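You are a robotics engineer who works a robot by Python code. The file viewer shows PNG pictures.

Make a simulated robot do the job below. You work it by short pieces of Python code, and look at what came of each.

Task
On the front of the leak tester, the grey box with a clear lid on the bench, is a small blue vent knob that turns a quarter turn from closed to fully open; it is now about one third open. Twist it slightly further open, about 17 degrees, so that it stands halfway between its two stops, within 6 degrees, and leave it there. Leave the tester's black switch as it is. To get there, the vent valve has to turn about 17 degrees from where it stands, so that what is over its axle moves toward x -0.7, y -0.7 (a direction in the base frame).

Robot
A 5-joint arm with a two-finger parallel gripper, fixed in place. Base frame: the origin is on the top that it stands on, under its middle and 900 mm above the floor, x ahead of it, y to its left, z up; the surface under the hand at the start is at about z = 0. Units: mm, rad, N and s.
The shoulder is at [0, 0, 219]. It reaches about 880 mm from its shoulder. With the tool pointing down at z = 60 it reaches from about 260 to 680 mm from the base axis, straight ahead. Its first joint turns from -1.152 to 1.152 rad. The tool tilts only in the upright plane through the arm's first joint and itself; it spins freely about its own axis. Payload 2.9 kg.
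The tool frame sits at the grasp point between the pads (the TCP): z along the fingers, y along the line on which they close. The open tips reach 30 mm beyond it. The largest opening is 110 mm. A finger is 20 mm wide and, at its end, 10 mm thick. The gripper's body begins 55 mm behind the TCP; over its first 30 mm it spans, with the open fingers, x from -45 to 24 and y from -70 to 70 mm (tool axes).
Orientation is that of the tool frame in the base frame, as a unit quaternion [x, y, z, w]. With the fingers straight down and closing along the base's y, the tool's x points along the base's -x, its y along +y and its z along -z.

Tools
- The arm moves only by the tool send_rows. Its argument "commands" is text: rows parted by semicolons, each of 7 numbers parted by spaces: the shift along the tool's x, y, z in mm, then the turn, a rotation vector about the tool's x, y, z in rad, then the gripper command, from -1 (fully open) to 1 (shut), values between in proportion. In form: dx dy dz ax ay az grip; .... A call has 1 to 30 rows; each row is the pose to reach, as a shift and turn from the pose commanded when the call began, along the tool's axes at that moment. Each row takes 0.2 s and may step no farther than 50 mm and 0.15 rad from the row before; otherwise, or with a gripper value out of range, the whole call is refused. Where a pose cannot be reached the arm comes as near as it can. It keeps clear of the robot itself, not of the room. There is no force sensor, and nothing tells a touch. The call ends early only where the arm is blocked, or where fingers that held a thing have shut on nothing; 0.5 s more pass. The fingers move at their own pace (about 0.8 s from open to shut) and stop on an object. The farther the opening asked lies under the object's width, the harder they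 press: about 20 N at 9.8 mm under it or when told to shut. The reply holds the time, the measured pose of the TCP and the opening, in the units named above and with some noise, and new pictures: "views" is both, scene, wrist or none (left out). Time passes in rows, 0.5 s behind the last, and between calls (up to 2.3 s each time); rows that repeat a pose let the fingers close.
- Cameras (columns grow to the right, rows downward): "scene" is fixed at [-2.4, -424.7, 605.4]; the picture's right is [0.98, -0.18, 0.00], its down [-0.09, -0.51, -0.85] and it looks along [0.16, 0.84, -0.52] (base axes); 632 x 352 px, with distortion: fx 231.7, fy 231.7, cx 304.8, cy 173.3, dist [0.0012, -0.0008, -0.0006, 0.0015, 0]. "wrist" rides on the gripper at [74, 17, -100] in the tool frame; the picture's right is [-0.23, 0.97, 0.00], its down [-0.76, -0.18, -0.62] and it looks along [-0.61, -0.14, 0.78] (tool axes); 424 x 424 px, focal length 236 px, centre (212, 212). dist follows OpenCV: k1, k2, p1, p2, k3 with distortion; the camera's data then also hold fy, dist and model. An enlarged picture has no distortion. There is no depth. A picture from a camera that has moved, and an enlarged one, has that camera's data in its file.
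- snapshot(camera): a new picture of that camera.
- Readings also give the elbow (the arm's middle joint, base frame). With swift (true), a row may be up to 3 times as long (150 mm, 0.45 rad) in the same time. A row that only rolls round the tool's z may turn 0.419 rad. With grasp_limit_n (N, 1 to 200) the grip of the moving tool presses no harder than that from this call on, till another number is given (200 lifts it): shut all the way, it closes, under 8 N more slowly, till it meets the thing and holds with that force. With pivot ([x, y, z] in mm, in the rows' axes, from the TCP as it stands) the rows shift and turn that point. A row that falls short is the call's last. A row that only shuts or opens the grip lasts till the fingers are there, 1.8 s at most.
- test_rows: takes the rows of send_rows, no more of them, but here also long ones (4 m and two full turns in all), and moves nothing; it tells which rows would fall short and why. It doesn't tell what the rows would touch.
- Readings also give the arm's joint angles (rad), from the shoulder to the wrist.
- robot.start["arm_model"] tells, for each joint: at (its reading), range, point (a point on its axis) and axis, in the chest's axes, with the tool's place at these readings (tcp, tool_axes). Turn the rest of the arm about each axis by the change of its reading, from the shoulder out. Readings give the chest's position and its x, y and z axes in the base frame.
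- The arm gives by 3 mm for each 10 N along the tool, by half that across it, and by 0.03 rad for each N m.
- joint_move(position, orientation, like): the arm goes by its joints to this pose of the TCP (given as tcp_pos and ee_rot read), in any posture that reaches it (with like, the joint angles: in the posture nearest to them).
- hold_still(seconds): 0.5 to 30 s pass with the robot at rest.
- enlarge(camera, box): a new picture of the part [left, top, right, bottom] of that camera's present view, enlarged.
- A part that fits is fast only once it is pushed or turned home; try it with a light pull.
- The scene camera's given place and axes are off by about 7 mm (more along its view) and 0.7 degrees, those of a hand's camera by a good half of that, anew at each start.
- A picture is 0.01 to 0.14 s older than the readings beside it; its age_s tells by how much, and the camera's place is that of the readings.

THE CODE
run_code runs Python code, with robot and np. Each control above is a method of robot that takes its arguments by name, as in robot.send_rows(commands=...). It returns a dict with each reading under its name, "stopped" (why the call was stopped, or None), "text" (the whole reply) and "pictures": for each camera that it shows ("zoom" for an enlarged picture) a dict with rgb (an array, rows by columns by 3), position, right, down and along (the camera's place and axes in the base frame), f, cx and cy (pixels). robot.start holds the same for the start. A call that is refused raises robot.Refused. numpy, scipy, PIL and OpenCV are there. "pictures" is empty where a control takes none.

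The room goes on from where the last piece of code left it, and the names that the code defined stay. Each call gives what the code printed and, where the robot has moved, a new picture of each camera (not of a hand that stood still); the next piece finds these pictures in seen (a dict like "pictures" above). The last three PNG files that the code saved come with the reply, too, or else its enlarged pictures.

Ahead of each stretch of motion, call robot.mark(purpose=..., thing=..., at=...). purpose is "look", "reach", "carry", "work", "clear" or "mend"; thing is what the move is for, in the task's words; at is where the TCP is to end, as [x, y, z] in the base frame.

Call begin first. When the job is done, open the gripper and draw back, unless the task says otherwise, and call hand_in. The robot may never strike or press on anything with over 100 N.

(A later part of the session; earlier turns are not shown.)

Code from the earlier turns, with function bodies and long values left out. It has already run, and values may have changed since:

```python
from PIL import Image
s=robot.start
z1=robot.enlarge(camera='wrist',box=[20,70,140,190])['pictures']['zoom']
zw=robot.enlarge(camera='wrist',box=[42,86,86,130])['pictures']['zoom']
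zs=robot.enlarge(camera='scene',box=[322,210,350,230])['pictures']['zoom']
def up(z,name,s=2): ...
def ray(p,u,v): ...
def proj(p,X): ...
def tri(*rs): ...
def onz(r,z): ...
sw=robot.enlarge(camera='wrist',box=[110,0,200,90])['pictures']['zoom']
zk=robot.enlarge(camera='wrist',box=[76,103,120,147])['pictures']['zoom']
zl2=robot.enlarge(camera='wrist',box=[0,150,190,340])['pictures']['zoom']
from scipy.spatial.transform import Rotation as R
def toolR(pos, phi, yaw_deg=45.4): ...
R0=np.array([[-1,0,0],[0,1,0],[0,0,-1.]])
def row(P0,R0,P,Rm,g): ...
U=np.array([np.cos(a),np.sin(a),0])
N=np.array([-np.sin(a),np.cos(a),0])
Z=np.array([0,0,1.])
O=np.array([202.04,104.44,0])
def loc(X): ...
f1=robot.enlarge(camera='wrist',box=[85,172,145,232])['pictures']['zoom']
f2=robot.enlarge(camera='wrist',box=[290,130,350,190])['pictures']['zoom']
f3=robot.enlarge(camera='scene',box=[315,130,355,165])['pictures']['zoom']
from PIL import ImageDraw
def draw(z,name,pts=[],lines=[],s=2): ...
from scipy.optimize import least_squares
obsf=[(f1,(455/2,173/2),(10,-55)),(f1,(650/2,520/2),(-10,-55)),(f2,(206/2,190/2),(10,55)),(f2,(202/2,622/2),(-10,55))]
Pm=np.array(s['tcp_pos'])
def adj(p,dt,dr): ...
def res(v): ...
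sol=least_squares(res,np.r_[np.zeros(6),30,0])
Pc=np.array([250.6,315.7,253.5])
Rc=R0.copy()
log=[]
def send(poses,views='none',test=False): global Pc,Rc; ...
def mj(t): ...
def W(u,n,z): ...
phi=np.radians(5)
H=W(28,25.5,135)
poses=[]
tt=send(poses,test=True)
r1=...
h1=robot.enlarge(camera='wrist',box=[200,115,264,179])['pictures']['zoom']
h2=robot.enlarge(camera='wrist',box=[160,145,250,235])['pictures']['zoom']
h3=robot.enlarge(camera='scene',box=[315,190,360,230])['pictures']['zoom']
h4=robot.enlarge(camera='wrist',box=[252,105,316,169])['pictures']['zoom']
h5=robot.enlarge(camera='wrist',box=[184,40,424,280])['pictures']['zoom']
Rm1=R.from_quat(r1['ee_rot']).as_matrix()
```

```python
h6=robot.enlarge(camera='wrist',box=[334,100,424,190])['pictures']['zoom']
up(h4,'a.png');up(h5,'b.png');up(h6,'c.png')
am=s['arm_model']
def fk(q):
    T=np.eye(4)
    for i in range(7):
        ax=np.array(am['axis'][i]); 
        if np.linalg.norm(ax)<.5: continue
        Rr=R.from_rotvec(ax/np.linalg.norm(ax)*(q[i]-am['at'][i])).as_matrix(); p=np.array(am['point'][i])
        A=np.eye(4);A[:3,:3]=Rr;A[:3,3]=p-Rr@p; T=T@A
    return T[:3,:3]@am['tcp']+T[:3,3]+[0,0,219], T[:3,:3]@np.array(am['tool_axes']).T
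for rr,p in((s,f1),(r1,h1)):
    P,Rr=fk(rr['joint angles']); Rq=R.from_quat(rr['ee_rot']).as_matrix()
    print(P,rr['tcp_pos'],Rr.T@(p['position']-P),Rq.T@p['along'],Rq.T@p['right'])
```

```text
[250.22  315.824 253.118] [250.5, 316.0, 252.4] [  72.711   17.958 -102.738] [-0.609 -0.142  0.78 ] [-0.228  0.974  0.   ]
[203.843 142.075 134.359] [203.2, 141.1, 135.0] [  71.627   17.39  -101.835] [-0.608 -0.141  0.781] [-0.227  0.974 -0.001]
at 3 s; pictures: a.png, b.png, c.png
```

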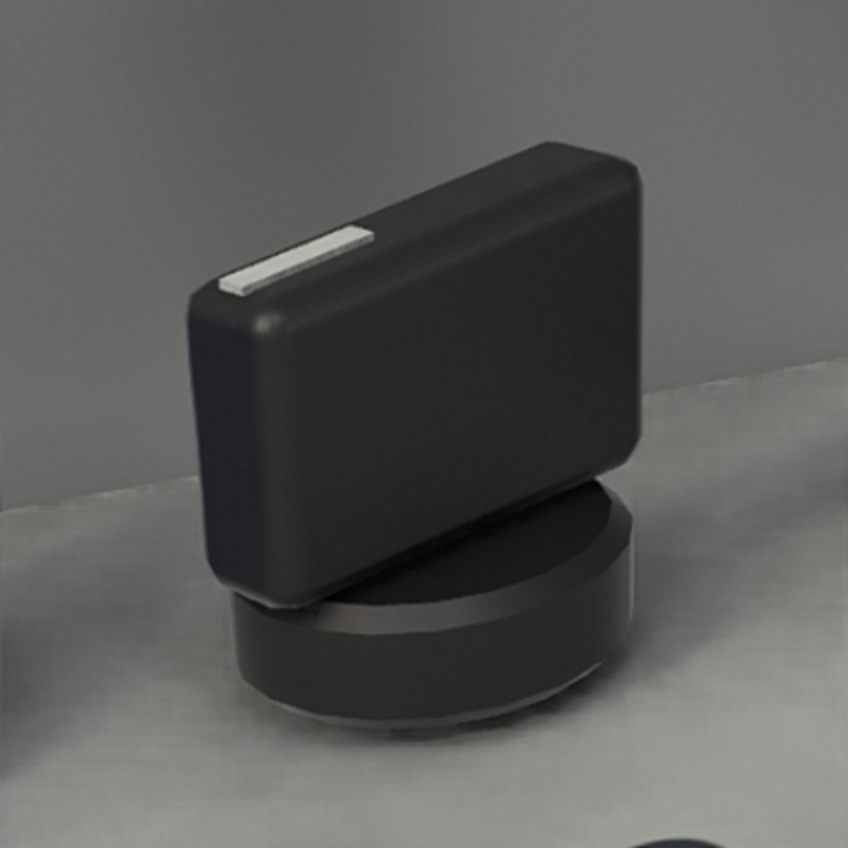

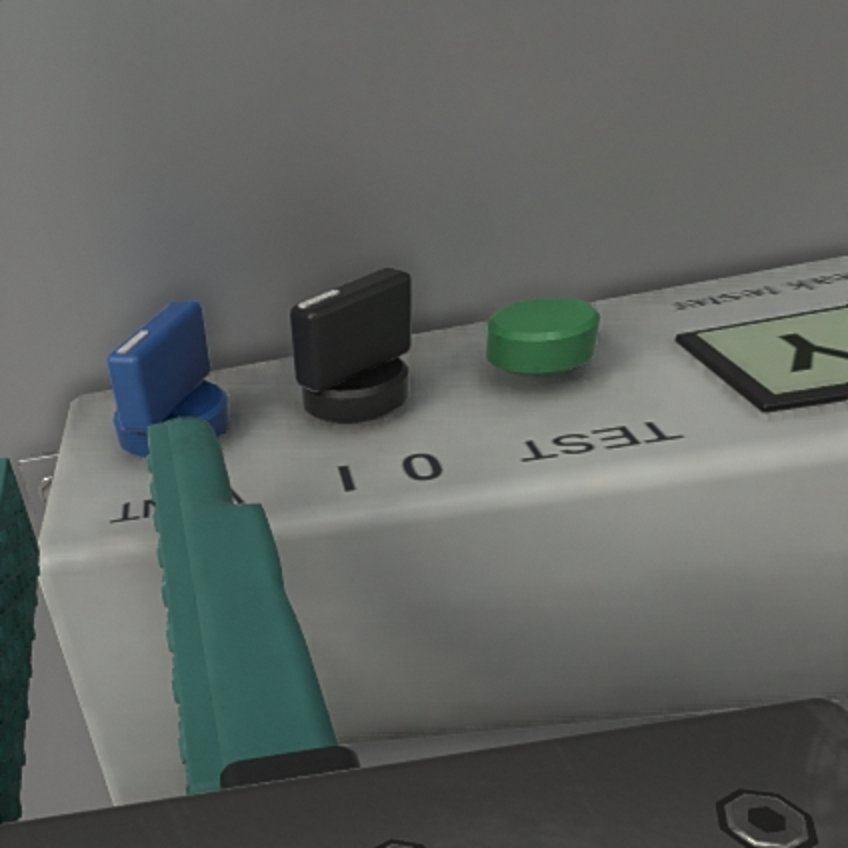

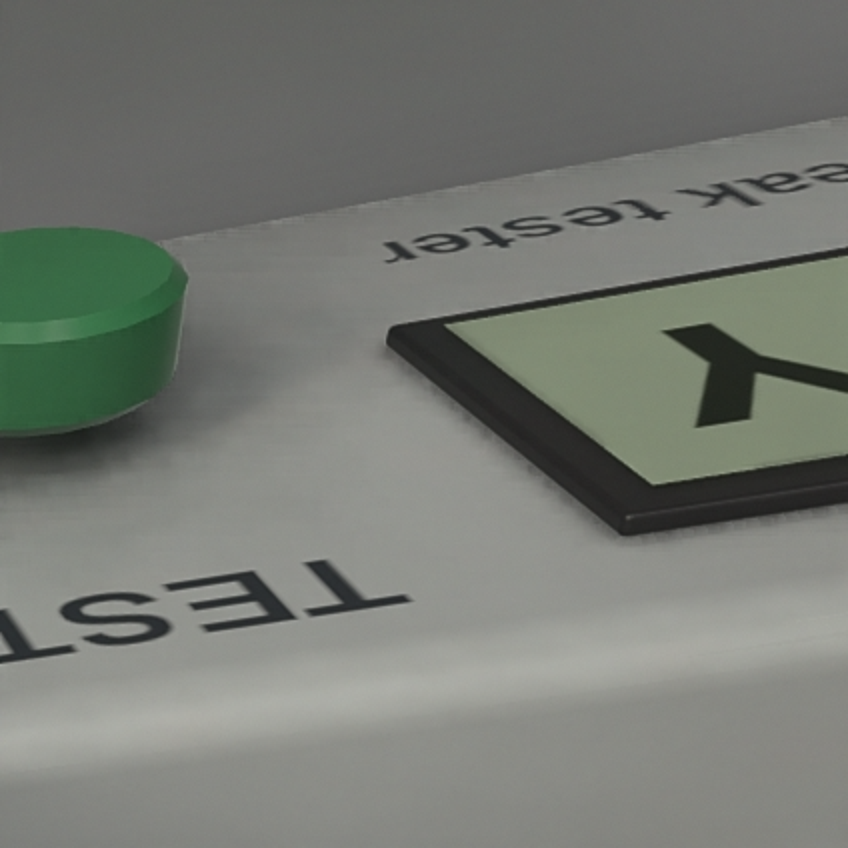

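```python
import cv2
CAMt=np.array([72.2,17.8,-102.3]); 
_al=np.array([-0.6085,-0.1415,0.7808]);_al/=np.linalg.norm(_al);_r=np.array([-0.2275,0.9738,-0.0005]);_r-=_al*(_r@_al);_r/=np.linalg.norm(_r)
CAMR=np.stack([_r,np.cross(_al,_r),_al],1)
def toolpose(rr):
    P,Rr=fk(rr['joint angles']); Rq=R.from_quat(rr['ee_rot'])
    return (P+np.array(rr['tcp_pos']))/2, R.concatenate([R.from_matrix(Rr),Rq]).mean().as_matrix(), rr['gripper_width']
views=[toolpose(s),toolpose(r1)]
# observations: name -> list of (view idx or 's', picture, u, v in 2x px, sigma px)
LM={'I':[(0,zk,74,752,3),(1,h5,347,478,1.5)],'O':[(0,z1,512,554,2),(1,h5,422,466,1.5)],
    'T':[(0,z1,88,358,4),(1,h2,520,404,4)],'T2':[(0,zl2,577,78,2),(1,h6,411,601,3)],
    'D1':[(0,zl2,665,50,1.5),(1,h6,444,324,2)],'D2':[(0,zl2,645,91,1.5),(1,h6,654,485,2)],
    'k1':[(0,zk,288,182,3),(1,h4,219,279,2)],'k2':[(0,zk,293,199,3),(1,h4,243,287,2)],'k3':[(0,zk,440,230,3),(1,h4,352,225,2)],'k4':[(0,zk,446,245,3),(1,h4,375,233,2)],
    's1':[(0,sw,396,146,3),('s',h3,174,335,2)],'s2':[(0,sw,579,579,3),('s',h3,367,290,2)],'s3':[(0,sw,221,331,3),('s',h3,252,408,2)]}
FO=[(0,0,f1,455,173,1,-1,3),(0,0,f1,650,520,-1,-1,3),(0,0,f2,206,190,1,1,3),(0,0,f2,202,622,-1,1,5),
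    (1,1,h2,247,229,1,-1,2),(1,1,h1,339,603,1,1,3),
    ('s',0,f3,484,321,1,1,3),('s',0,f3,579,314,-1,1,2),('s',1,h3,626,314,-1,1,3)]
MK=[(0,0,zw,216,181,1,-1),(0,0,zw,238,205,1,1),(0,0,zw,384,190,0,-1),(0,0,zw,404,211,0,1),
    (1,0,h1,227,323,1,-1),(1,0,h1,258,323,1,1),(1,0,h1,318,248,0,-1),(1,0,h1,347,248,0,1)]
def blue_edge(z,keep):
    im=z['rgb'].astype(float); im=cv2.resize(im,None,fx=2,fy=2,interpolation=cv2.INTER_CUBIC)
    b=cv2.GaussianBlur((im[...,2]-im[...,0])/(im.sum(2)+1),(0,0),1)
    m=(b>0.17).astype(np.uint8)
    c=max(cv2.findContours(m,cv2.RETR_EXTERNAL,cv2.CHAIN_APPROX_NONE)[0],key=len)[:,0].astype(float)
    from scipy.ndimage import map_coordinates, gaussian_filter1d
    cs=gaussian_filter1d(c,5,axis=0,mode='wrap'); t=np.roll(cs,-3,0)-np.roll(cs,3,0); t/=np.linalg.norm(t,axis=1)[:,None]; nn=np.stack([-t[:,1],t[:,0]],1)
    lum=cv2.GaussianBlur(im@[.299,.587,.114],(0,0),1.2); out=[]
    for p,n in zip(cs[::8],nn[::8]):
        ss=np.arange(-6,6.01,.25); q=p+ss[:,None]*n; pr=map_coordinates(lum,[q[:,1],q[:,0]],order=1)
        g=np.abs(gaussian_filter1d(pr,2,order=1)); pp=q[g.argmax()]+.5
        if keep(*pp): out.append(pp)
    return np.array(out)
SIL=[(0,0,zw,blue_edge(zw,lambda u,v:v<425 or(u>650 and v<505))),(1,0,h1,blue_edge(h1,lambda u,v:v<405 or(u<260 and v<530))),('s',0,zs,blue_edge(zs,lambda u,v:(u<610 or(u<640 and v<380)) and not(u<510 and 315<v<345)))]
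def build():
    global names,x0,idx
    d=dict(ct=np.zeros(3),cr=np.zeros(3),st=np.zeros(3),sr=np.zeros(3),fing=np.array([10,0.6,30.]),K=W(31.5,29,44),yaw=np.array([45.4]),dim=np.array([16,4.5,18,1.5]),mk=np.array([4,14,1,.4]),th=np.full(1+max(m[1] for m in SIL),28.),face=np.array([25.]))
    for i in range(len(views)): d[f'v{i}']=np.zeros(7)
    for k,ob in LM.items(): d['L'+k]=tri(*[ray(o[1],o[2]/2,o[3]/2) for o in ob])[0]
    if 'S' in globals():
        for k in d:
            if k in S:
                if len(S[k])==len(d[k]): d[k]=S[k].copy()
                else: d[k][:]=S[k][-1]; d[k][:len(S[k])]=S[k]
    idx={};n=0
    for k,v in d.items(): idx[k]=slice(n,n+len(v)); n+=len(v)
    x0=np.concatenate(list(d.values()))
def unpack(x): return {k:x[sl] for k,sl in idx.items()}
def tp(d,i):
    P,Rr,w=views[i]; v=d[f'v{i}']; return P+v[:3],R.from_rotvec(v[3:6]).as_matrix()@Rr,w+v[6]
def cam(d,i,z):
    if i=='s': return adj(z,d['st'],d['sr'])
    P,Rr,_=tp(d,i); q=dict(z); q['position']=P+Rr@(CAMt+d['ct']); M=Rr@R.from_rotvec(d['cr']).as_matrix()@CAMR
    q['right'],q['down'],q['along']=M.T; return q
def kax(d,th):
    a=np.radians(d['yaw'][0]);u=np.array([np.cos(a),np.sin(a),0]);n=np.array([-np.sin(a),np.cos(a),0]);t=np.radians(th)
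    return -np.sin(t)*u+np.cos(t)*Z,np.cos(t)*u+np.sin(t)*Z,n,u
def silres(d,c,pts,th):
    e1,e2,n,_=kax(d,th);L,T,D,rr=d['dim'];M=np.stack([e1,e2,n],1);C=d['K']-n*D/2
    dd=np.outer((pts[:,0]/2-c['cx'])/c['f'],c['right'])+np.outer((pts[:,1]/2-c['cy'])/c['f'],c['down'])+c['along'];dd/=np.linalg.norm(dd,axis=1)[:,None]
    o=(c['position']-C)@M;dd=dd@M;h=np.array([L,T,D/2])-rr
    def sd(t):
        q=np.abs(o+dd*t[:,None])-h; return np.linalg.norm(np.maximum(q,0),axis=1)+np.minimum(q.max(1),0)-rr
    lo=-dd@o-30;hi=lo+60
    for _ in range(36):
        m1=lo+(hi-lo)*.382;m2=lo+(hi-lo)*.618;k=sd(m1)<sd(m2);hi=np.where(k,m2,hi);lo=np.where(k,lo,m1)
    return sd((lo+hi)/2)
def resid(x,parts=False):
    d=unpack(x);r={}
    r['prior']=np.r_[d['ct']/3,d['cr']/.006,d['st']/6,d['sr']/.01,(d['fing']-[9.9,.6,30])/[.3,.5,.7],(d['mk'][3]-.4)/.3,(d['dim'][2]-18)/1]
    r['views']=np.concatenate([d[f'v{i}']/[.5,.5,.5,.002,.002,.002,.4] for i in range(len(views))])
    r['lm']=np.concatenate([(proj(cam(d,i,z),d['L'+k])*2-[u,v])/sg for k,ob in LM.items() for i,z,u,v,sg in ob])
    f=[]
    for ci,vi,z,u,v,sx,sy,sg in FO:
        P,Rr,w=tp(d,vi); f.append((proj(cam(d,ci,z),P+Rr@[sx*d['fing'][0],sy*(w/2+d['fing'][1]),d['fing'][2]])*2-[u,v])/sg)
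    r['fing']=np.concatenate(f); f=[]
    for ci,ti,z,u,v,e,sy in MK:
        e1,e2,n,_=kax(d,d['th'][ti]); f.append((proj(cam(d,ci,z),d['K']+e1*d['mk'][e]+e2*sy*d['mk'][2]+n*d['mk'][3])*2-[u,v])/2)
    r['mk']=np.concatenate(f)
    r['sil']=np.concatenate([silres(d,cam(d,ci,z),p,d['th'][ti])/(0.5 if ci=='s' else 0.25) for ci,ti,z,p in SIL])
    n=kax(d,0)[2]
    r['plane']=np.r_[[((d['K']-d['L'+k])@n-d['face'][0])/.2 for k in('I','O','T','T2')],[d['L'+k][2]/1.5 for k in('s1','s2','s3')],(d['LD1']-d['LD2'])[:2]/.1]
    return r if parts else np.concatenate(list(r.values()))
def solve():
    global S,cov
    build(); so=least_squares(resid,x0,loss='soft_l1',x_scale='jac',diff_step=None,max_nfev=40); S=unpack(so.x); cov=np.linalg.pinv(so.jac.T@so.jac); sd=unpack(np.sqrt(np.diag(cov)))
    for k in S:
        if k[0]!='L': print(k,S[k],'+-',sd[k])
    print({k:round(float(np.sqrt(np.mean(v**2))),2) for k,v in resid(so.x,True).items()})
solve()
def kl(X):
    _,_,n,u=kax(S,0); return np.array([(X-S['K'])@u,(X-S['K'])@n,X[2]-S['K'][2]])
for k in LM: print(k,kl(S['L'+k]),S['L'+k][2])
P,Rr,w=tp(S,1)
for sx in(1,-1): print('far pad tip',kl(P+Rr@[10*sx,w/2,30]))
```

```text
ct [0.297 0.541 1.165] +- [0.953 0.563 2.79 ]
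cr [-0.001  0.001  0.001] +- [0.003 0.005 0.002]
st [2.55  0.299 2.147] +- [3.483 3.456 3.693]
sr [-0.002  0.006 -0.005] +- [0.003 0.005 0.003]
fing [ 9.847  1.356 24.89 ] +- [0.139 0.308 2.977]
K [204.544 148.337  45.953] +- [1.287 0.947 3.258]
yaw [44.198] +- [0.361]
dim [15.944  3.972 16.988  0.927] +- [0.213 0.181 0.428 0.55 ]
mk [ 4.294 15.017  0.999  0.856] +- [0.154 0.213 0.069 0.173]
th [27.16] +- [0.565]
face [24.908] +- [0.776]
v0 [-0.325 -0.205 -1.055  0.     0.    -0.001  0.724] +- [0.633 0.541 1.313 0.002 0.002 0.002 0.868]
v1 [-1.441 -0.692  0.97  -0.007  0.006  0.001 -0.258] +- [1.09  0.863 1.268 0.006 0.005 0.002 0.484]
{'prior': 1.88, 'views': 1.76, 'lm': 0.83, 'fing': 1.19, 'mk': 0.76, 'sil': 1.62, 'plane': 2.54}
I [ 37.282 -24.916  35.313] 81.26567684489675
O [ 52.012 -24.91   35.028] 80.9811540193714
T [-11.972 -24.93   40.843] 86.7960202862282
T2 [ 98.75  -24.89   36.975] 82.92843869600188
D1 [116.495 -22.492  -1.632] 44.32108833764771
D2 [116.579 -22.412  29.924] 75.87732862774065
k1 [31.813  1.87   6.36 ] 52.312580235136714
k2 [32.935  2.013  8.577] 54.53017273219377
k3 [39.736  2.086  2.091] 48.04351231948274
k4 [40.765  2.095  3.915] 49.86814626990746
s1 [ 49.808 121.994 -39.611] 6.341654453692368
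s2 [ 87.97   94.197 -39.465] 6.487875849286668
s3 [ 38.679  93.879 -39.242] 6.710579420640321
far pad tip [ 0.609  7.03  59.001]
far pad tip [  1.042 -12.963  58.688]
at 3 s; pictures: none, as the robot has not moved
```

```python
def solve(verbose=True):
    global S,cov
    build(); x=x0.copy()
    steps=np.full(len(x),2e-3)
    for k,sl in idx.items():
        if k in('cr','sr'): steps[sl]=2e-5
        if k[0]=='v': steps[sl.start+3:sl.start+6]=2e-5
    pr=resid(x,True); rob=np.concatenate([np.full(len(v),k in('sil','lm','mk')) for k,v in pr.items()])
    for it in range(12):
        r=resid(x); J=np.stack([(resid(x+np.eye(len(x))[j]*steps[j])-r)/steps[j] for j in range(len(x))],1)
        w=np.where(rob,1/(1+(r/1.5)**2),1); A=J.T@(J*w[:,None]); dx=-np.linalg.solve(A+1e-9*np.diag(np.diag(A)),J.T@(w*r)); x=x+dx*(0.7 if it<3 else 1)
        if np.abs(dx/steps).max()<5: break
    S=unpack(x);cov=np.linalg.inv(A);sd=unpack(np.sqrt(np.diag(cov)))
    for k in S:
        if k[0]!='L' and (verbose or k in('K','th','yaw','dim')): print(k,S[k],'+-',sd[k])
    print(it,{k:round(float(np.sqrt(np.mean(v**2))),2) for k,v in resid(x,True).items()})
solve()
for k in LM: print(k,kl(S['L'+k]),S['L'+k][2])
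P,Rr,w=tp(S,1)
for sx in(1,-1): print('far pad tip',kl(P+Rr@[10*sx,w/2,30]))
def blade_lines(th):
    e1,e2,n,_=kax(S,th);L,T,D,_=S['dim'];c=lambda a,b,d:S['K']+e1*L*a+e2*T*b-n*D*d
    return [np.array([c(1,1,d),c(1,-1,d),c(-1,-1,d),c(-1,1,d),c(1,1,d)]) for d in(0,1)]+[np.array([c(a,b,0),c(a,b,1)]) for a in(1,-1) for b in(1,-1)]
def show(j,name):
    ci,ti,z,p=SIL[j]; draw(cam(S,ci,z),name,[],blade_lines(S['th'][ti])); im=Image.open(name);d=ImageDraw.Draw(im)
    for u,v in p: d.ellipse([u-1,v-1,u+1,v+1],fill='red')
    im.save(name)
for j,n in enumerate('abc'): show(j,n+'.png')
```

```text
ct [-0.151 -0.406  7.713] +- [0.643 0.393 0.822]
cr [-0.007 -0.002  0.002] +- [0.002 0.003 0.002]
st [ 2.934 -2.314  1.415] +- [2.895 2.71  4.15 ]
sr [-0.004  0.004 -0.004] +- [0.004 0.003 0.003]
fing [ 9.779  1.007 29.759] +- [0.087 0.215 0.609]
K [206.46  149.342  39.928] +- [0.547 0.528 0.747]
yaw [44.214] +- [0.328]
dim [16.007  4.195 17.225  1.488] +- [0.142 0.119 0.301 0.343]
mk [ 4.295 14.97   0.998  0.754] +- [0.13  0.169 0.052 0.12 ]
th [27.706] +- [0.411]
face [26.061] +- [0.579]
v0 [ 0.141 -0.076  0.066 -0.001 -0.    -0.001  0.057] +- [0.434 0.458 0.454 0.002 0.002 0.002 0.362]
v1 [-0.158  0.096 -0.151  0.    -0.001  0.001  0.073] +- [0.434 0.452 0.435 0.002 0.002 0.002 0.336]
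6 {'prior': 0.85, 'views': 0.27, 'lm': 0.67, 'fing': 0.34, 'mk': 0.67, 'sil': 1.72, 'plane': 0.15}
I [ 36.625 -26.059  33.863] 73.7909443769118
O [ 51.471 -26.053  33.663] 73.59161541455805
T [-12.918 -26.084  38.444] 78.37202253937598
T2 [ 98.544 -26.046  36.196] 76.12453367483792
D1 [116.449 -23.363  -1.526] 38.40214813865737
D2 [116.471 -23.344  29.618] 69.54679191328799
k1 [31.554  1.368  5.774] 45.702144574126116
k2 [32.646  1.479  7.916] 47.843990967913
k3 [39.529  1.567  1.587] 41.51576704019829
k4 [40.537  1.555  3.364] 43.292073433897734
s1 [ 49.805 121.785 -39.922] 0.006251206089388974
s2 [ 88.027  93.902 -39.574] 0.35455774284949926
s3 [ 38.684  93.623 -39.61 ] 0.31842510762729354
far pad tip [ 0.462  7.34  63.971]
far pad tip [  0.896 -12.653  63.65 ]
at 3 s; pictures: a.png, b.png, c.png
```

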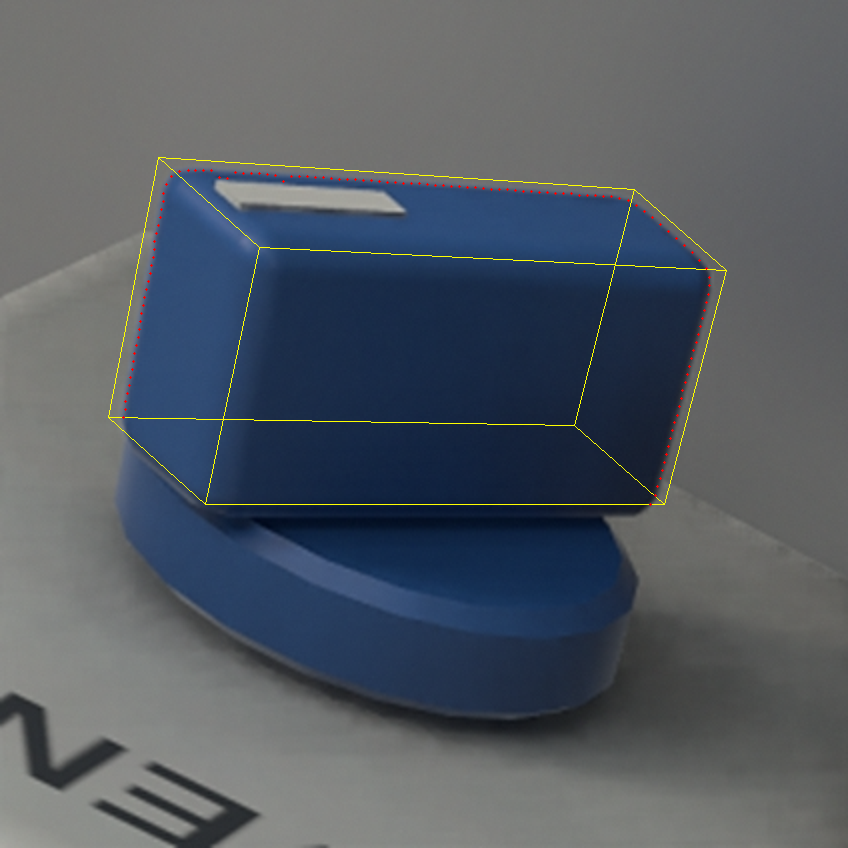

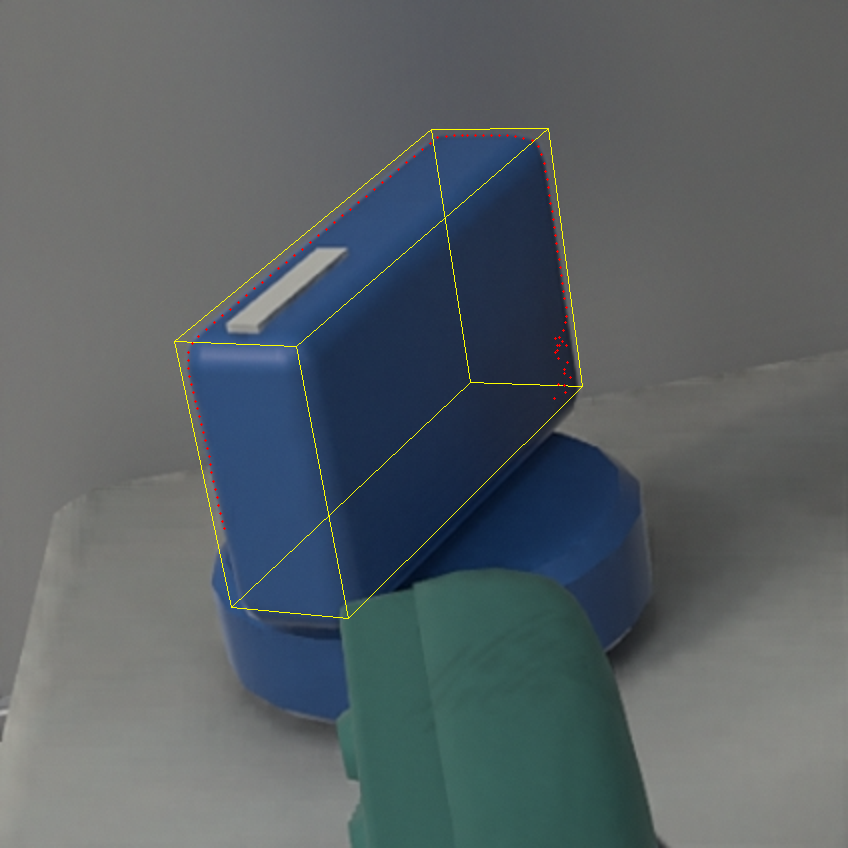

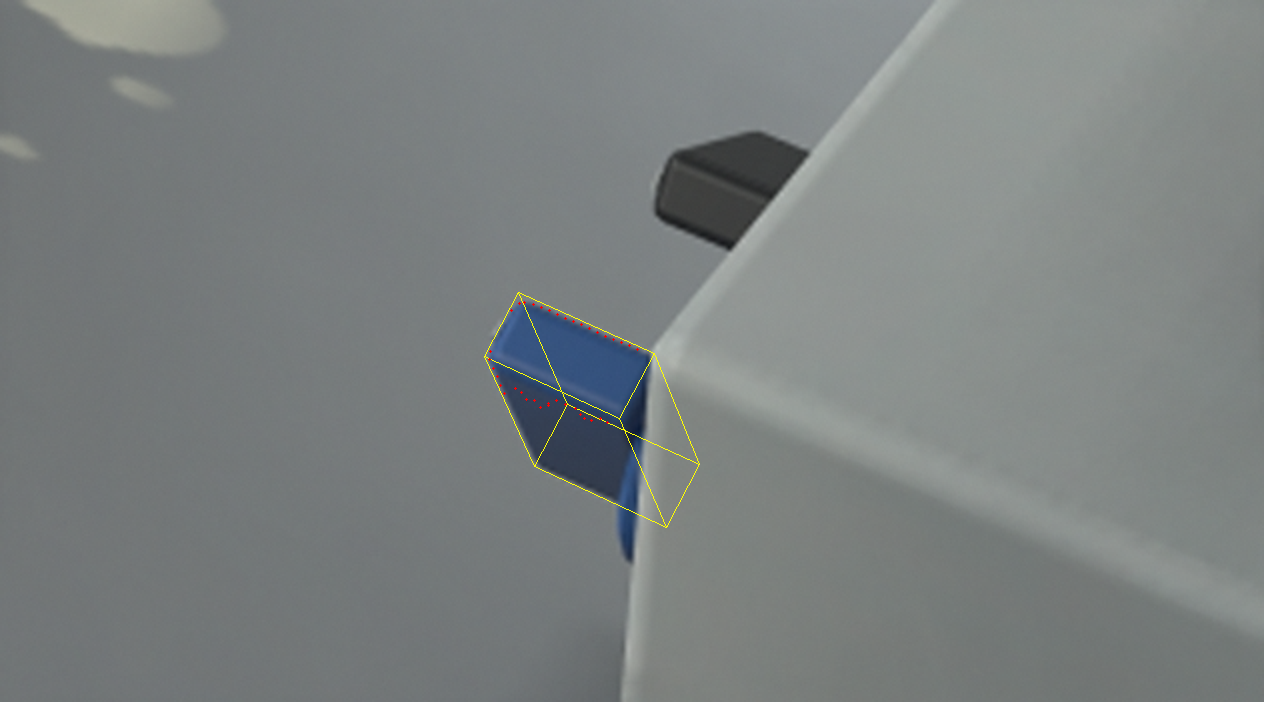

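```python
SIL[1]=(1,0,h1,SIL[1][3][~((SIL[1][3][:,0]>540)&(SIL[1][3][:,1]>315))])
SIL[2]=('s',0,zs,SIL[2][3][SIL[2][3][:,1]<380])
YAW=44.2
def tcp_for(u,n,z,w=21.6,ph=phi):
    _,_,nn,uu=kax(S,0); E=S['K']+uu*u+nn*n+Z*z; P=E.copy()
    for _ in range(4):
        Rm=toolR(P,ph,YAW); P=E-Rm@[0,w/2,S['fing'][2]]
    return P,Rm
bias=tp(S,1)[0]-Pc; print('bias',bias)
G,RG=tcp_for(1.2,-4,12.3); G=G-bias
poses=[]
for i in range(1,8):
    t=mj(i/7);P=Pc+(G-Pc)*t; poses.append((P,toolR(P,phi,45.4+(YAW-45.4)*t),0.6))
tt=send(poses,test=True);print(G,tt)
E,RE=tcp_for(-9,-4,10); print(send([(E,RE,.6)],test=True))
if 'every row' in tt:
    robot.mark(purpose='reach',thing='blue vent knob',at=[float(v) for v in G])
    r2=send(poses,views='both');print(r2['text'],r2['stopped'])
    g1=robot.enlarge(camera='wrist',box=[190,120,270,200])['pictures']['zoom']
    g2=robot.enlarge(camera='wrist',box=[260,105,400,245])['pictures']['zoom']
    g3=robot.enlarge(camera='scene',box=[322,206,350,232])['pictures']['zoom']
    up(g1,'a.png');up(g2,'b.png');up(g3,'c.png')
```

```text
bias [-0.18  -0.599 -0.471]
[204.709 141.884  83.274] every row is in reach
every row is in reach
clock: 4.8
tcp_pos: [202.9, 143.2, 84.8]
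ee_rot: [0.387, 0.921, -0.036, -0.023]
gripper_width: 21.5
joint angles: [-0.609, 0.087, 0.0, 2.487, 0.0, 0.653, 1.405]
elbow: [49.4, 34.5, 554.0]
joints allow a turn about the tool's z of: [1.571, -4.363]
chest position: [-0.6, 0.4, 218.3]
chest axes: [[1.0, 0.0, 0.0], [0.0, 1.0, 0.0], [0.0, 0.0, 1.0]] None
at 5 s; pictures: scene, wrist, a.png, b.png, c.png
```

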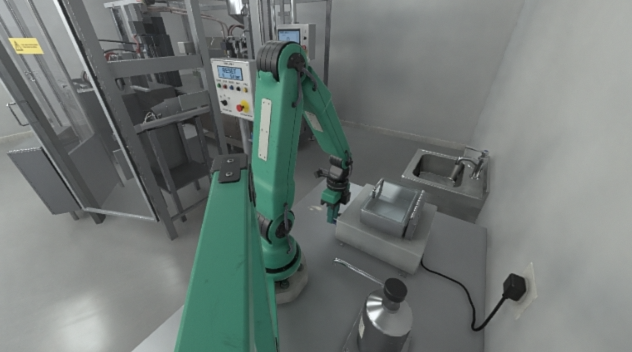

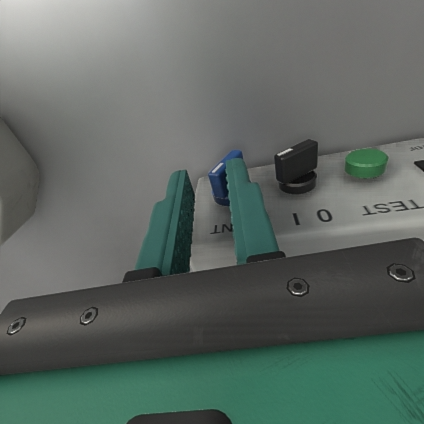

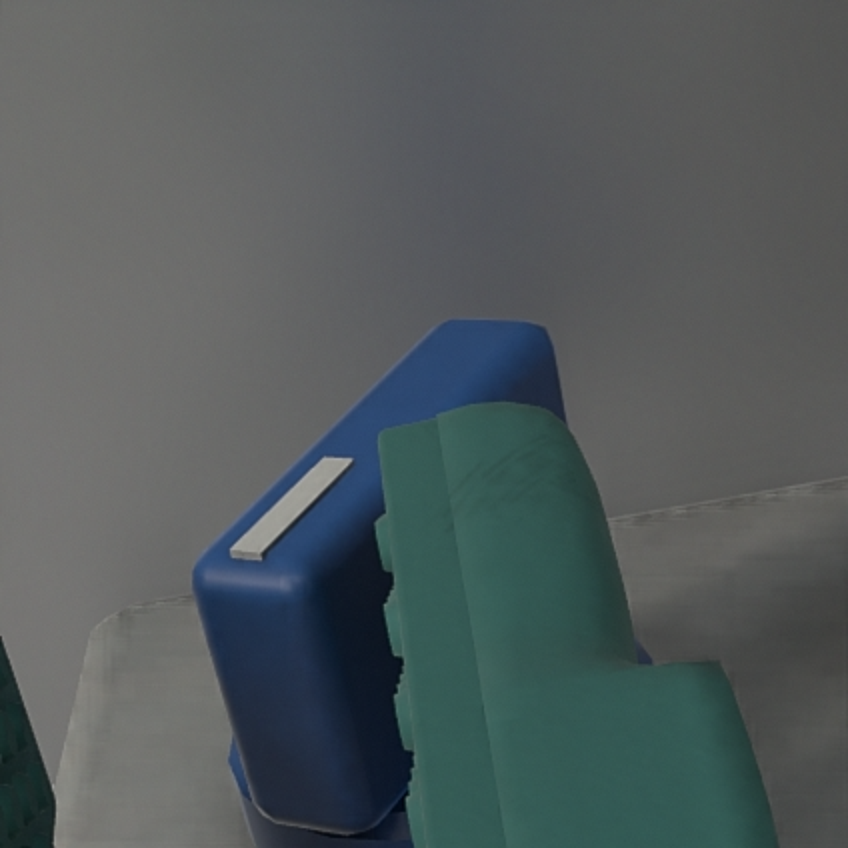

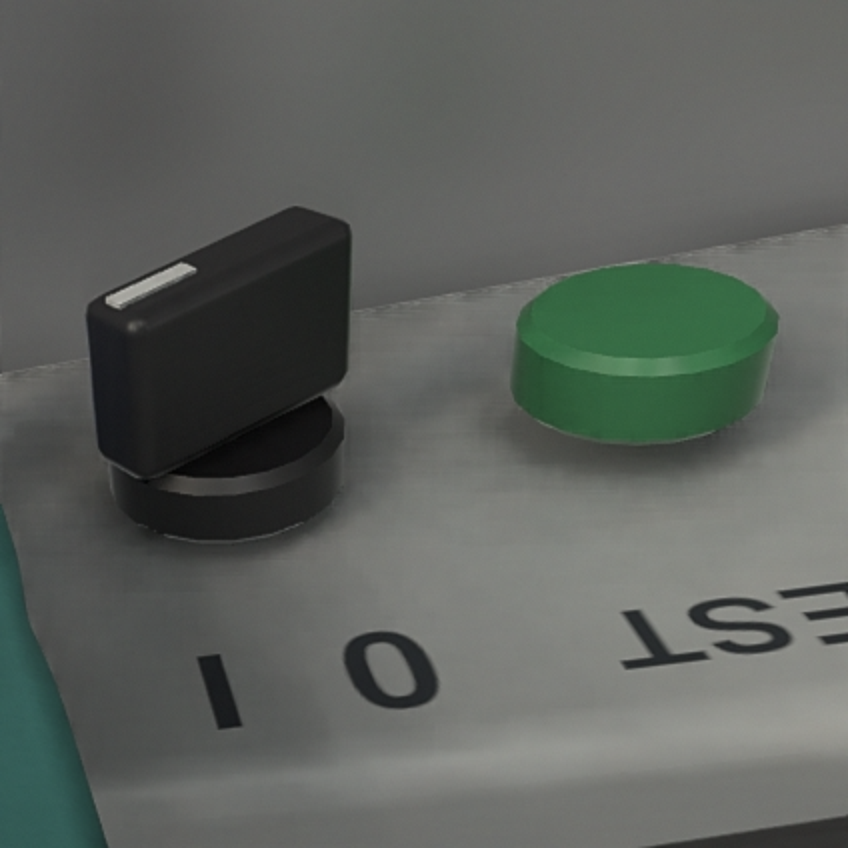

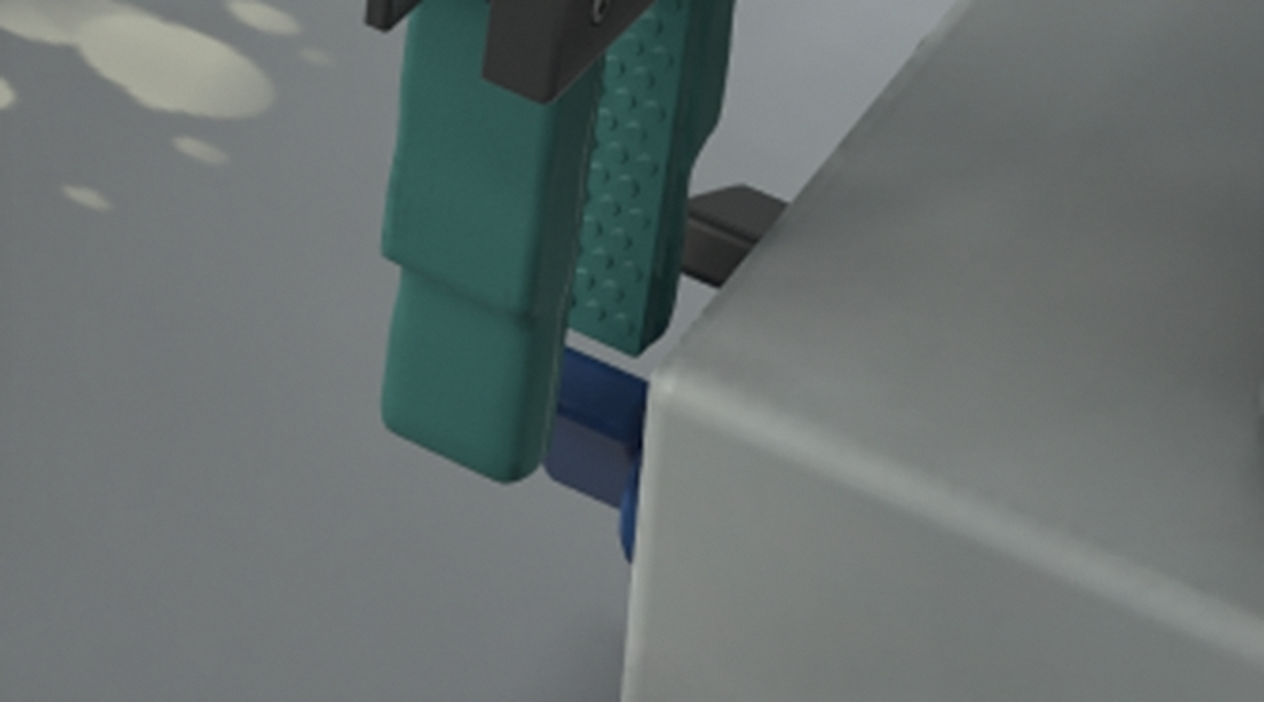

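```python
views.append(toolpose(r2))
LM['I'].append((2,g2,220,692,1.5));LM['O'].append((2,g2,391.5,670,1.5))
LM['k1'].append((2,g2,105,296,1.5));LM['k2'].append((2,g2,117,303,1.5));LM['k3'].append((2,g2,183,262,1.5));LM['k4'].append((2,g2,196,269,1.5))
FO+= [(2,2,g1,377,430,1,1,3),('s',2,g3,636,357,-1,1,3)]
MK+= [(2,0,g1,230,551,1,-1),(2,0,g1,261,552,1,1),(2,0,g1,324,457,0,-1),(2,0,g1,353,458,0,1)]
SIL.append((2,0,g1,blue_edge(g1,lambda u,v:v<395 or (u+v<800 and u<370) or (u<235 and v<720))))
solve()
def report(i):
    P,Rr,w=tp(S,i); print('tcp fit',P,'cmd',Pc,'fk',fk(log[-1][2]['joint angles'])[0])
    for sx in(1,-1): print('far pad tip',kl(P+Rr@[10*sx,w/2,S['fing'][2]]))
report(2); show(3,'a.png')
```

```text
ct [-0.548 -0.389  7.986] +- [0.553 0.361 0.757]
cr [-0.007 -0.001  0.002] +- [0.002 0.003 0.002]
st [ 3.909 -1.924  1.569] +- [2.801 2.375 4.064]
sr [-0.004  0.004 -0.003] +- [0.004 0.003 0.003]
fing [ 9.745  0.948 29.8  ] +- [0.08  0.17  0.587]
K [206.267 149.751  40.049] +- [0.39  0.387 0.677]
yaw [44.823] +- [0.327]
dim [16.038  4.385 18.41   1.962] +- [0.121 0.099 0.498 0.28 ]
mk [ 4.137 14.74   1.02   0.627] +- [0.117 0.156 0.042 0.104]
th [27.938] +- [0.372]
face [26.861] +- [0.484]
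v0 [ 0.096  0.086  0.135 -0.    -0.001 -0.    -0.1  ] +- [0.426 0.447 0.446 0.002 0.002 0.002 0.34 ]
v1 [-0.132  0.42  -0.142  0.001 -0.     0.001  0.128] +- [0.333 0.347 0.356 0.002 0.002 0.002 0.288]
v2 [ 0.009 -0.493 -0.101 -0.     0.    -0.001  0.083] +- [0.356 0.352 0.362 0.002 0.002 0.002 0.307]
5 {'prior': 0.81, 'views': 0.37, 'lm': 0.64, 'fing': 0.29, 'mk': 0.6, 'sil': 0.18, 'plane': 0.17}
tcp fit [203.453 142.195  84.244] cmd [204.709 141.884  83.274] fk [203.987 142.175  83.89 ]
far pad tip [ 1.004  6.988 13.737]
far pad tip [  0.831 -13.009  13.452]
at 5 s; pictures: a.png
```

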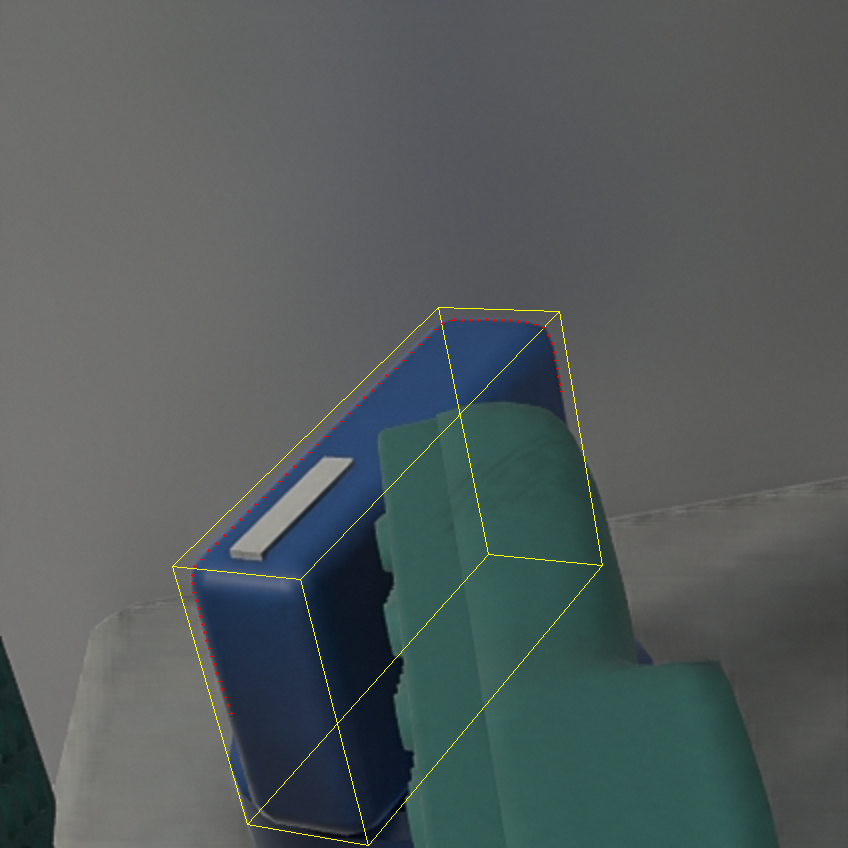

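```python
_,_,nn,uu=kax(S,0)
def cpt(th,s_=12.,t_=4.4):
    t=np.radians(th); return np.array([-s_*np.sin(t)+t_*np.cos(t),s_*np.cos(t)+t_*np.sin(t)])
now=np.array([0.9,13.6])
way=[(now+cpt(28))/2,cpt(28),cpt(33),cpt(38),cpt(42),cpt(45)]
poses=[]
for q in way:
    d=q-now; P=Pc+uu*d[0]+Z*d[1]; poses.append((P,toolR(P,phi,YAW),0.6))
tt=send(poses,test=True);print(poses[-1][0],tt)
if 'every row' in tt:
    robot.mark(purpose='work',thing='blue vent knob',at=[float(v) for v in poses[-1][0]])
    r3=send(poses,views='both');print(r3['text'],r3['stopped'])
    p1=robot.enlarge(camera='wrist',box=[190,130,270,210])['pictures']['zoom']
    p2=robot.enlarge(camera='wrist',box=[260,105,400,245])['pictures']['zoom']
    p3=robot.enlarge(camera='scene',box=[322,206,350,232])['pictures']['zoom']
    up(p1,'a.png');up(p2,'b.png');up(p3,'c.png')
```

```text
[200.259 137.461  81.271] every row is in reach
clock: 6.2
tcp_pos: [201.9, 138.2, 82.0]
ee_rot: [0.387, 0.921, -0.033, -0.021]
gripper_width: 22.7
joint angles: [-0.6, 0.079, 0.0, 2.505, 0.0, 0.639, 1.396]
elbow: [45.8, 31.8, 555.7]
joints allow a turn about the tool's z of: [1.571, -4.363]
chest position: [-0.6, 0.4, 218.3]
chest axes: [[1.0, 0.0, 0.0], [0.0, 1.0, 0.0], [0.0, 0.0, 1.0]] None
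at 6 s; pictures: scene, wrist, a.png, b.png, c.png
```

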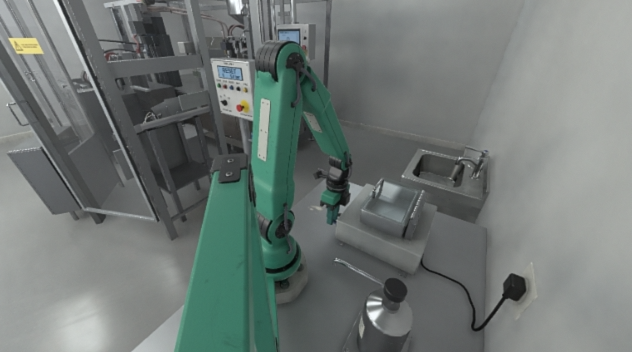

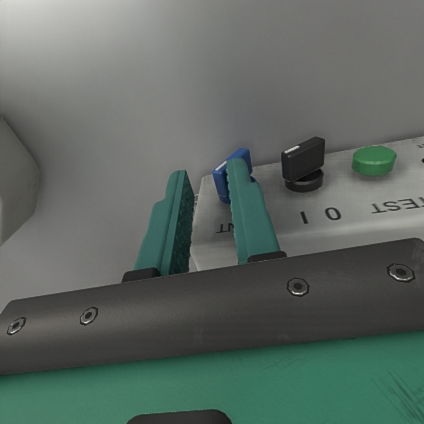

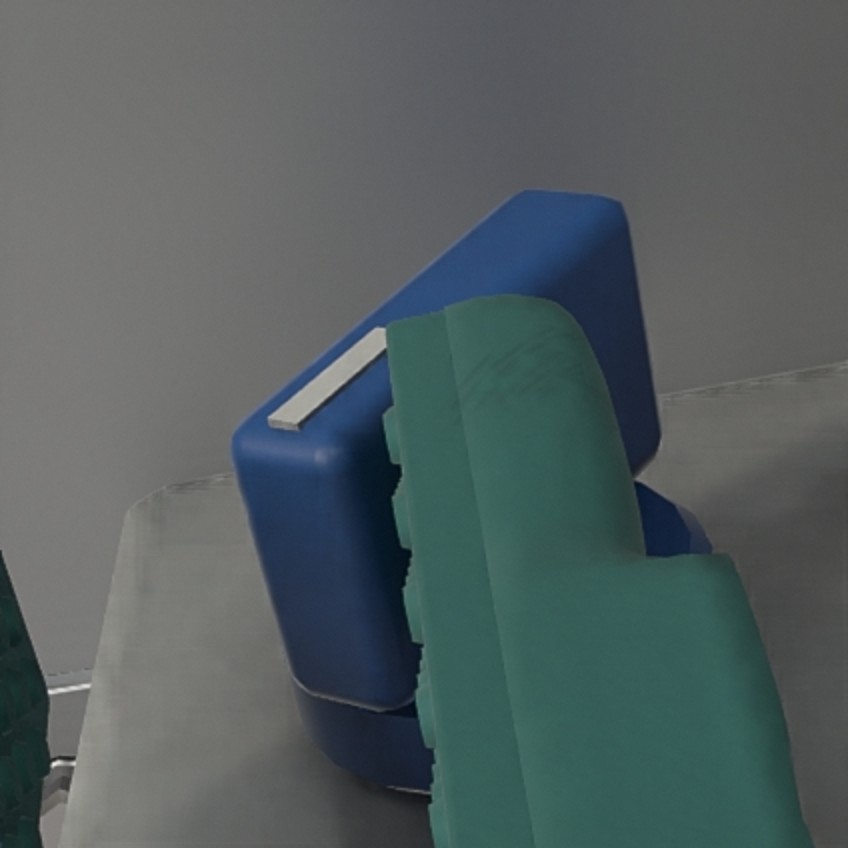

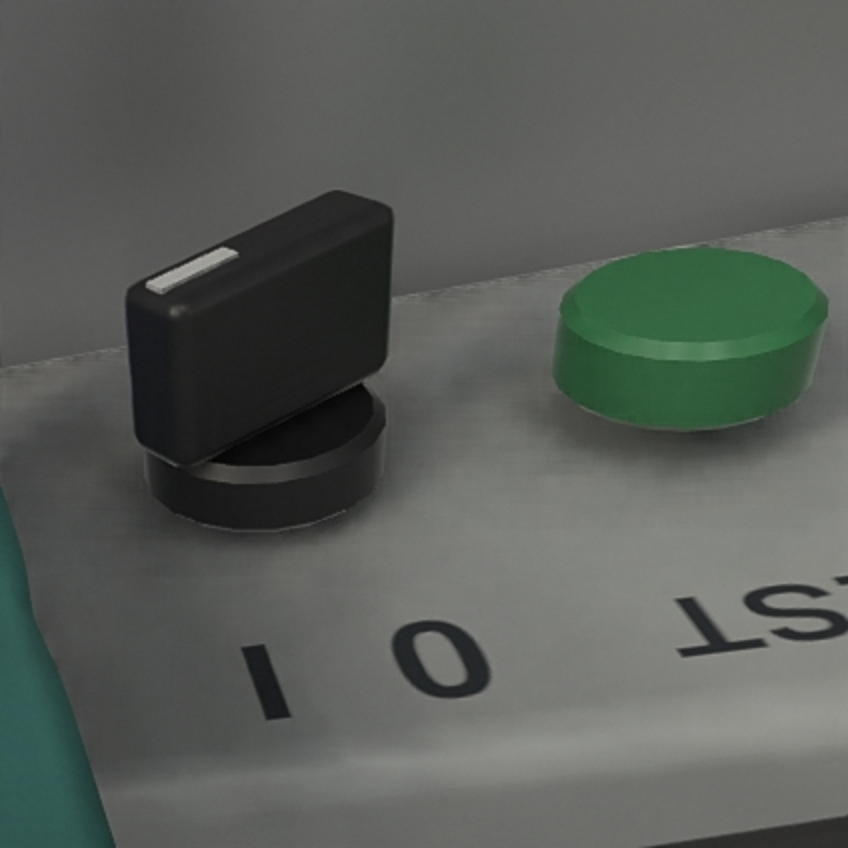

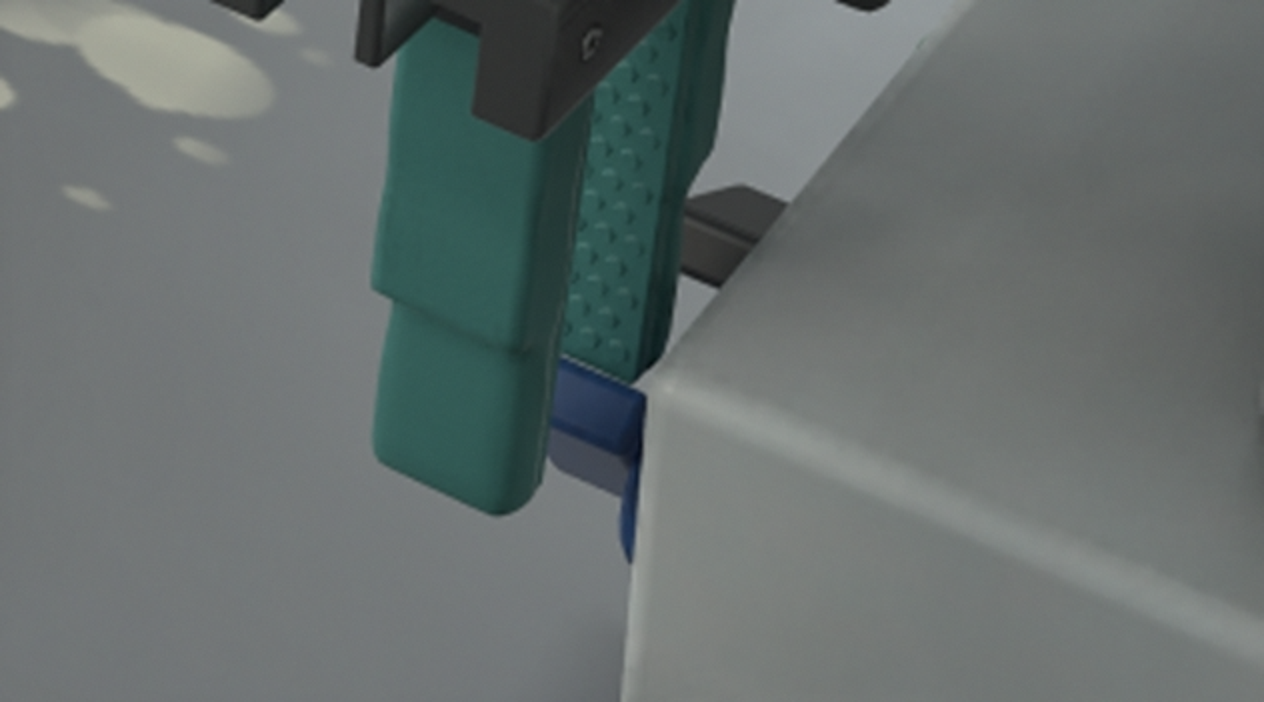

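```python
views.append(toolpose(r3))
LM['I'].append((3,p2,266,682,1.5));LM['O'].append((3,p2,441,659,1.5))
LM['k1'].append((3,p2,146,281,1.5));LM['k2'].append((3,p2,160,289,1.5));LM['k3'].append((3,p2,224,246,1.5));LM['k4'].append((3,p2,238,253,1.5))
MK+= [(3,1,p1,268,419,1,-1),(3,1,p1,298,422,1,1),(3,1,p1,377,327,0,-1)]
SIL.append((3,1,p1,blue_edge(p1,lambda u,v:v<285 or (u+v<710 and u<375) or (u<275 and v<600) or (u>630 and v<400))))
solve(False);report(3);show(4,'a.png')
```

```text
K [206.317 149.567  39.874] +- [0.326 0.333 0.661]
yaw [44.875] +- [0.294]
dim [16.055  4.359 18.386  1.907] +- [0.111 0.088 0.487 0.253]
th [27.874 33.764] +- [0.345 0.416]
6 {'prior': 0.82, 'views': 0.46, 'lm': 0.6, 'fing': 0.28, 'mk': 0.6, 'sil': 0.57, 'plane': 0.14}
tcp fit [201.566 138.27   82.652] cmd [200.259 137.461  81.271] fk [201.452 137.73   82.221]
far pad tip [-2.255  5.686 12.387]
far pad tip [ -2.435 -14.311  12.111]
at 6 s; pictures: a.png
```

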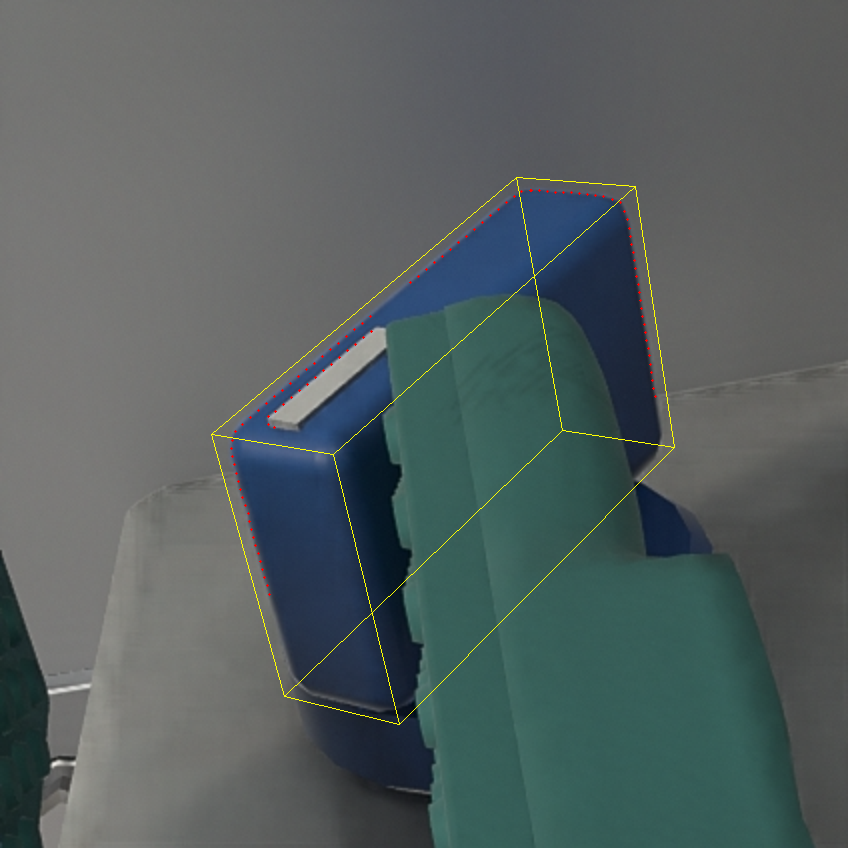

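```python
poses=[]
for th in (36.5,39.5,42.5,45):
    d=cpt(th)-cpt(33.8); P=Pc+uu*d[0]+Z*d[1]; poses.append((P,toolR(P,phi,YAW),0.6))
tt=send(poses,test=True);print(poses[-1][0],tt)
if 'every row' in tt:
    robot.mark(purpose='work',thing='blue vent knob',at=[float(v) for v in poses[-1][0]])
    r4=send(poses,views='both');print(r4['text'],r4['stopped'])
    q1=robot.enlarge(camera='wrist',box=[190,130,270,210])['pictures']['zoom']
    q2=robot.enlarge(camera='wrist',box=[260,105,400,245])['pictures']['zoom']
    q3=robot.enlarge(camera='scene',box=[322,206,350,232])['pictures']['zoom']
    up(q1,'a.png');up(q2,'b.png');up(q3,'c.png')
```

```text
[198.589 135.801  80.448] every row is in reach
clock: 7.3
tcp_pos: [199.4, 136.6, 82.0]
ee_rot: [0.387, 0.921, -0.032, -0.021]
gripper_width: 22.8
joint angles: [-0.602, 0.073, 0.0, 2.512, 0.0, 0.635, 1.398]
elbow: [44.8, 30.0, 555.9]
joints allow a turn about the tool's z of: [1.571, -4.363]
chest position: [-0.6, 0.4, 218.3]
chest axes: [[1.0, 0.0, 0.0], [0.0, 1.0, 0.0], [0.0, 0.0, 1.0]] None
at 7 s; pictures: scene, wrist, a.png, b.png, c.png
```

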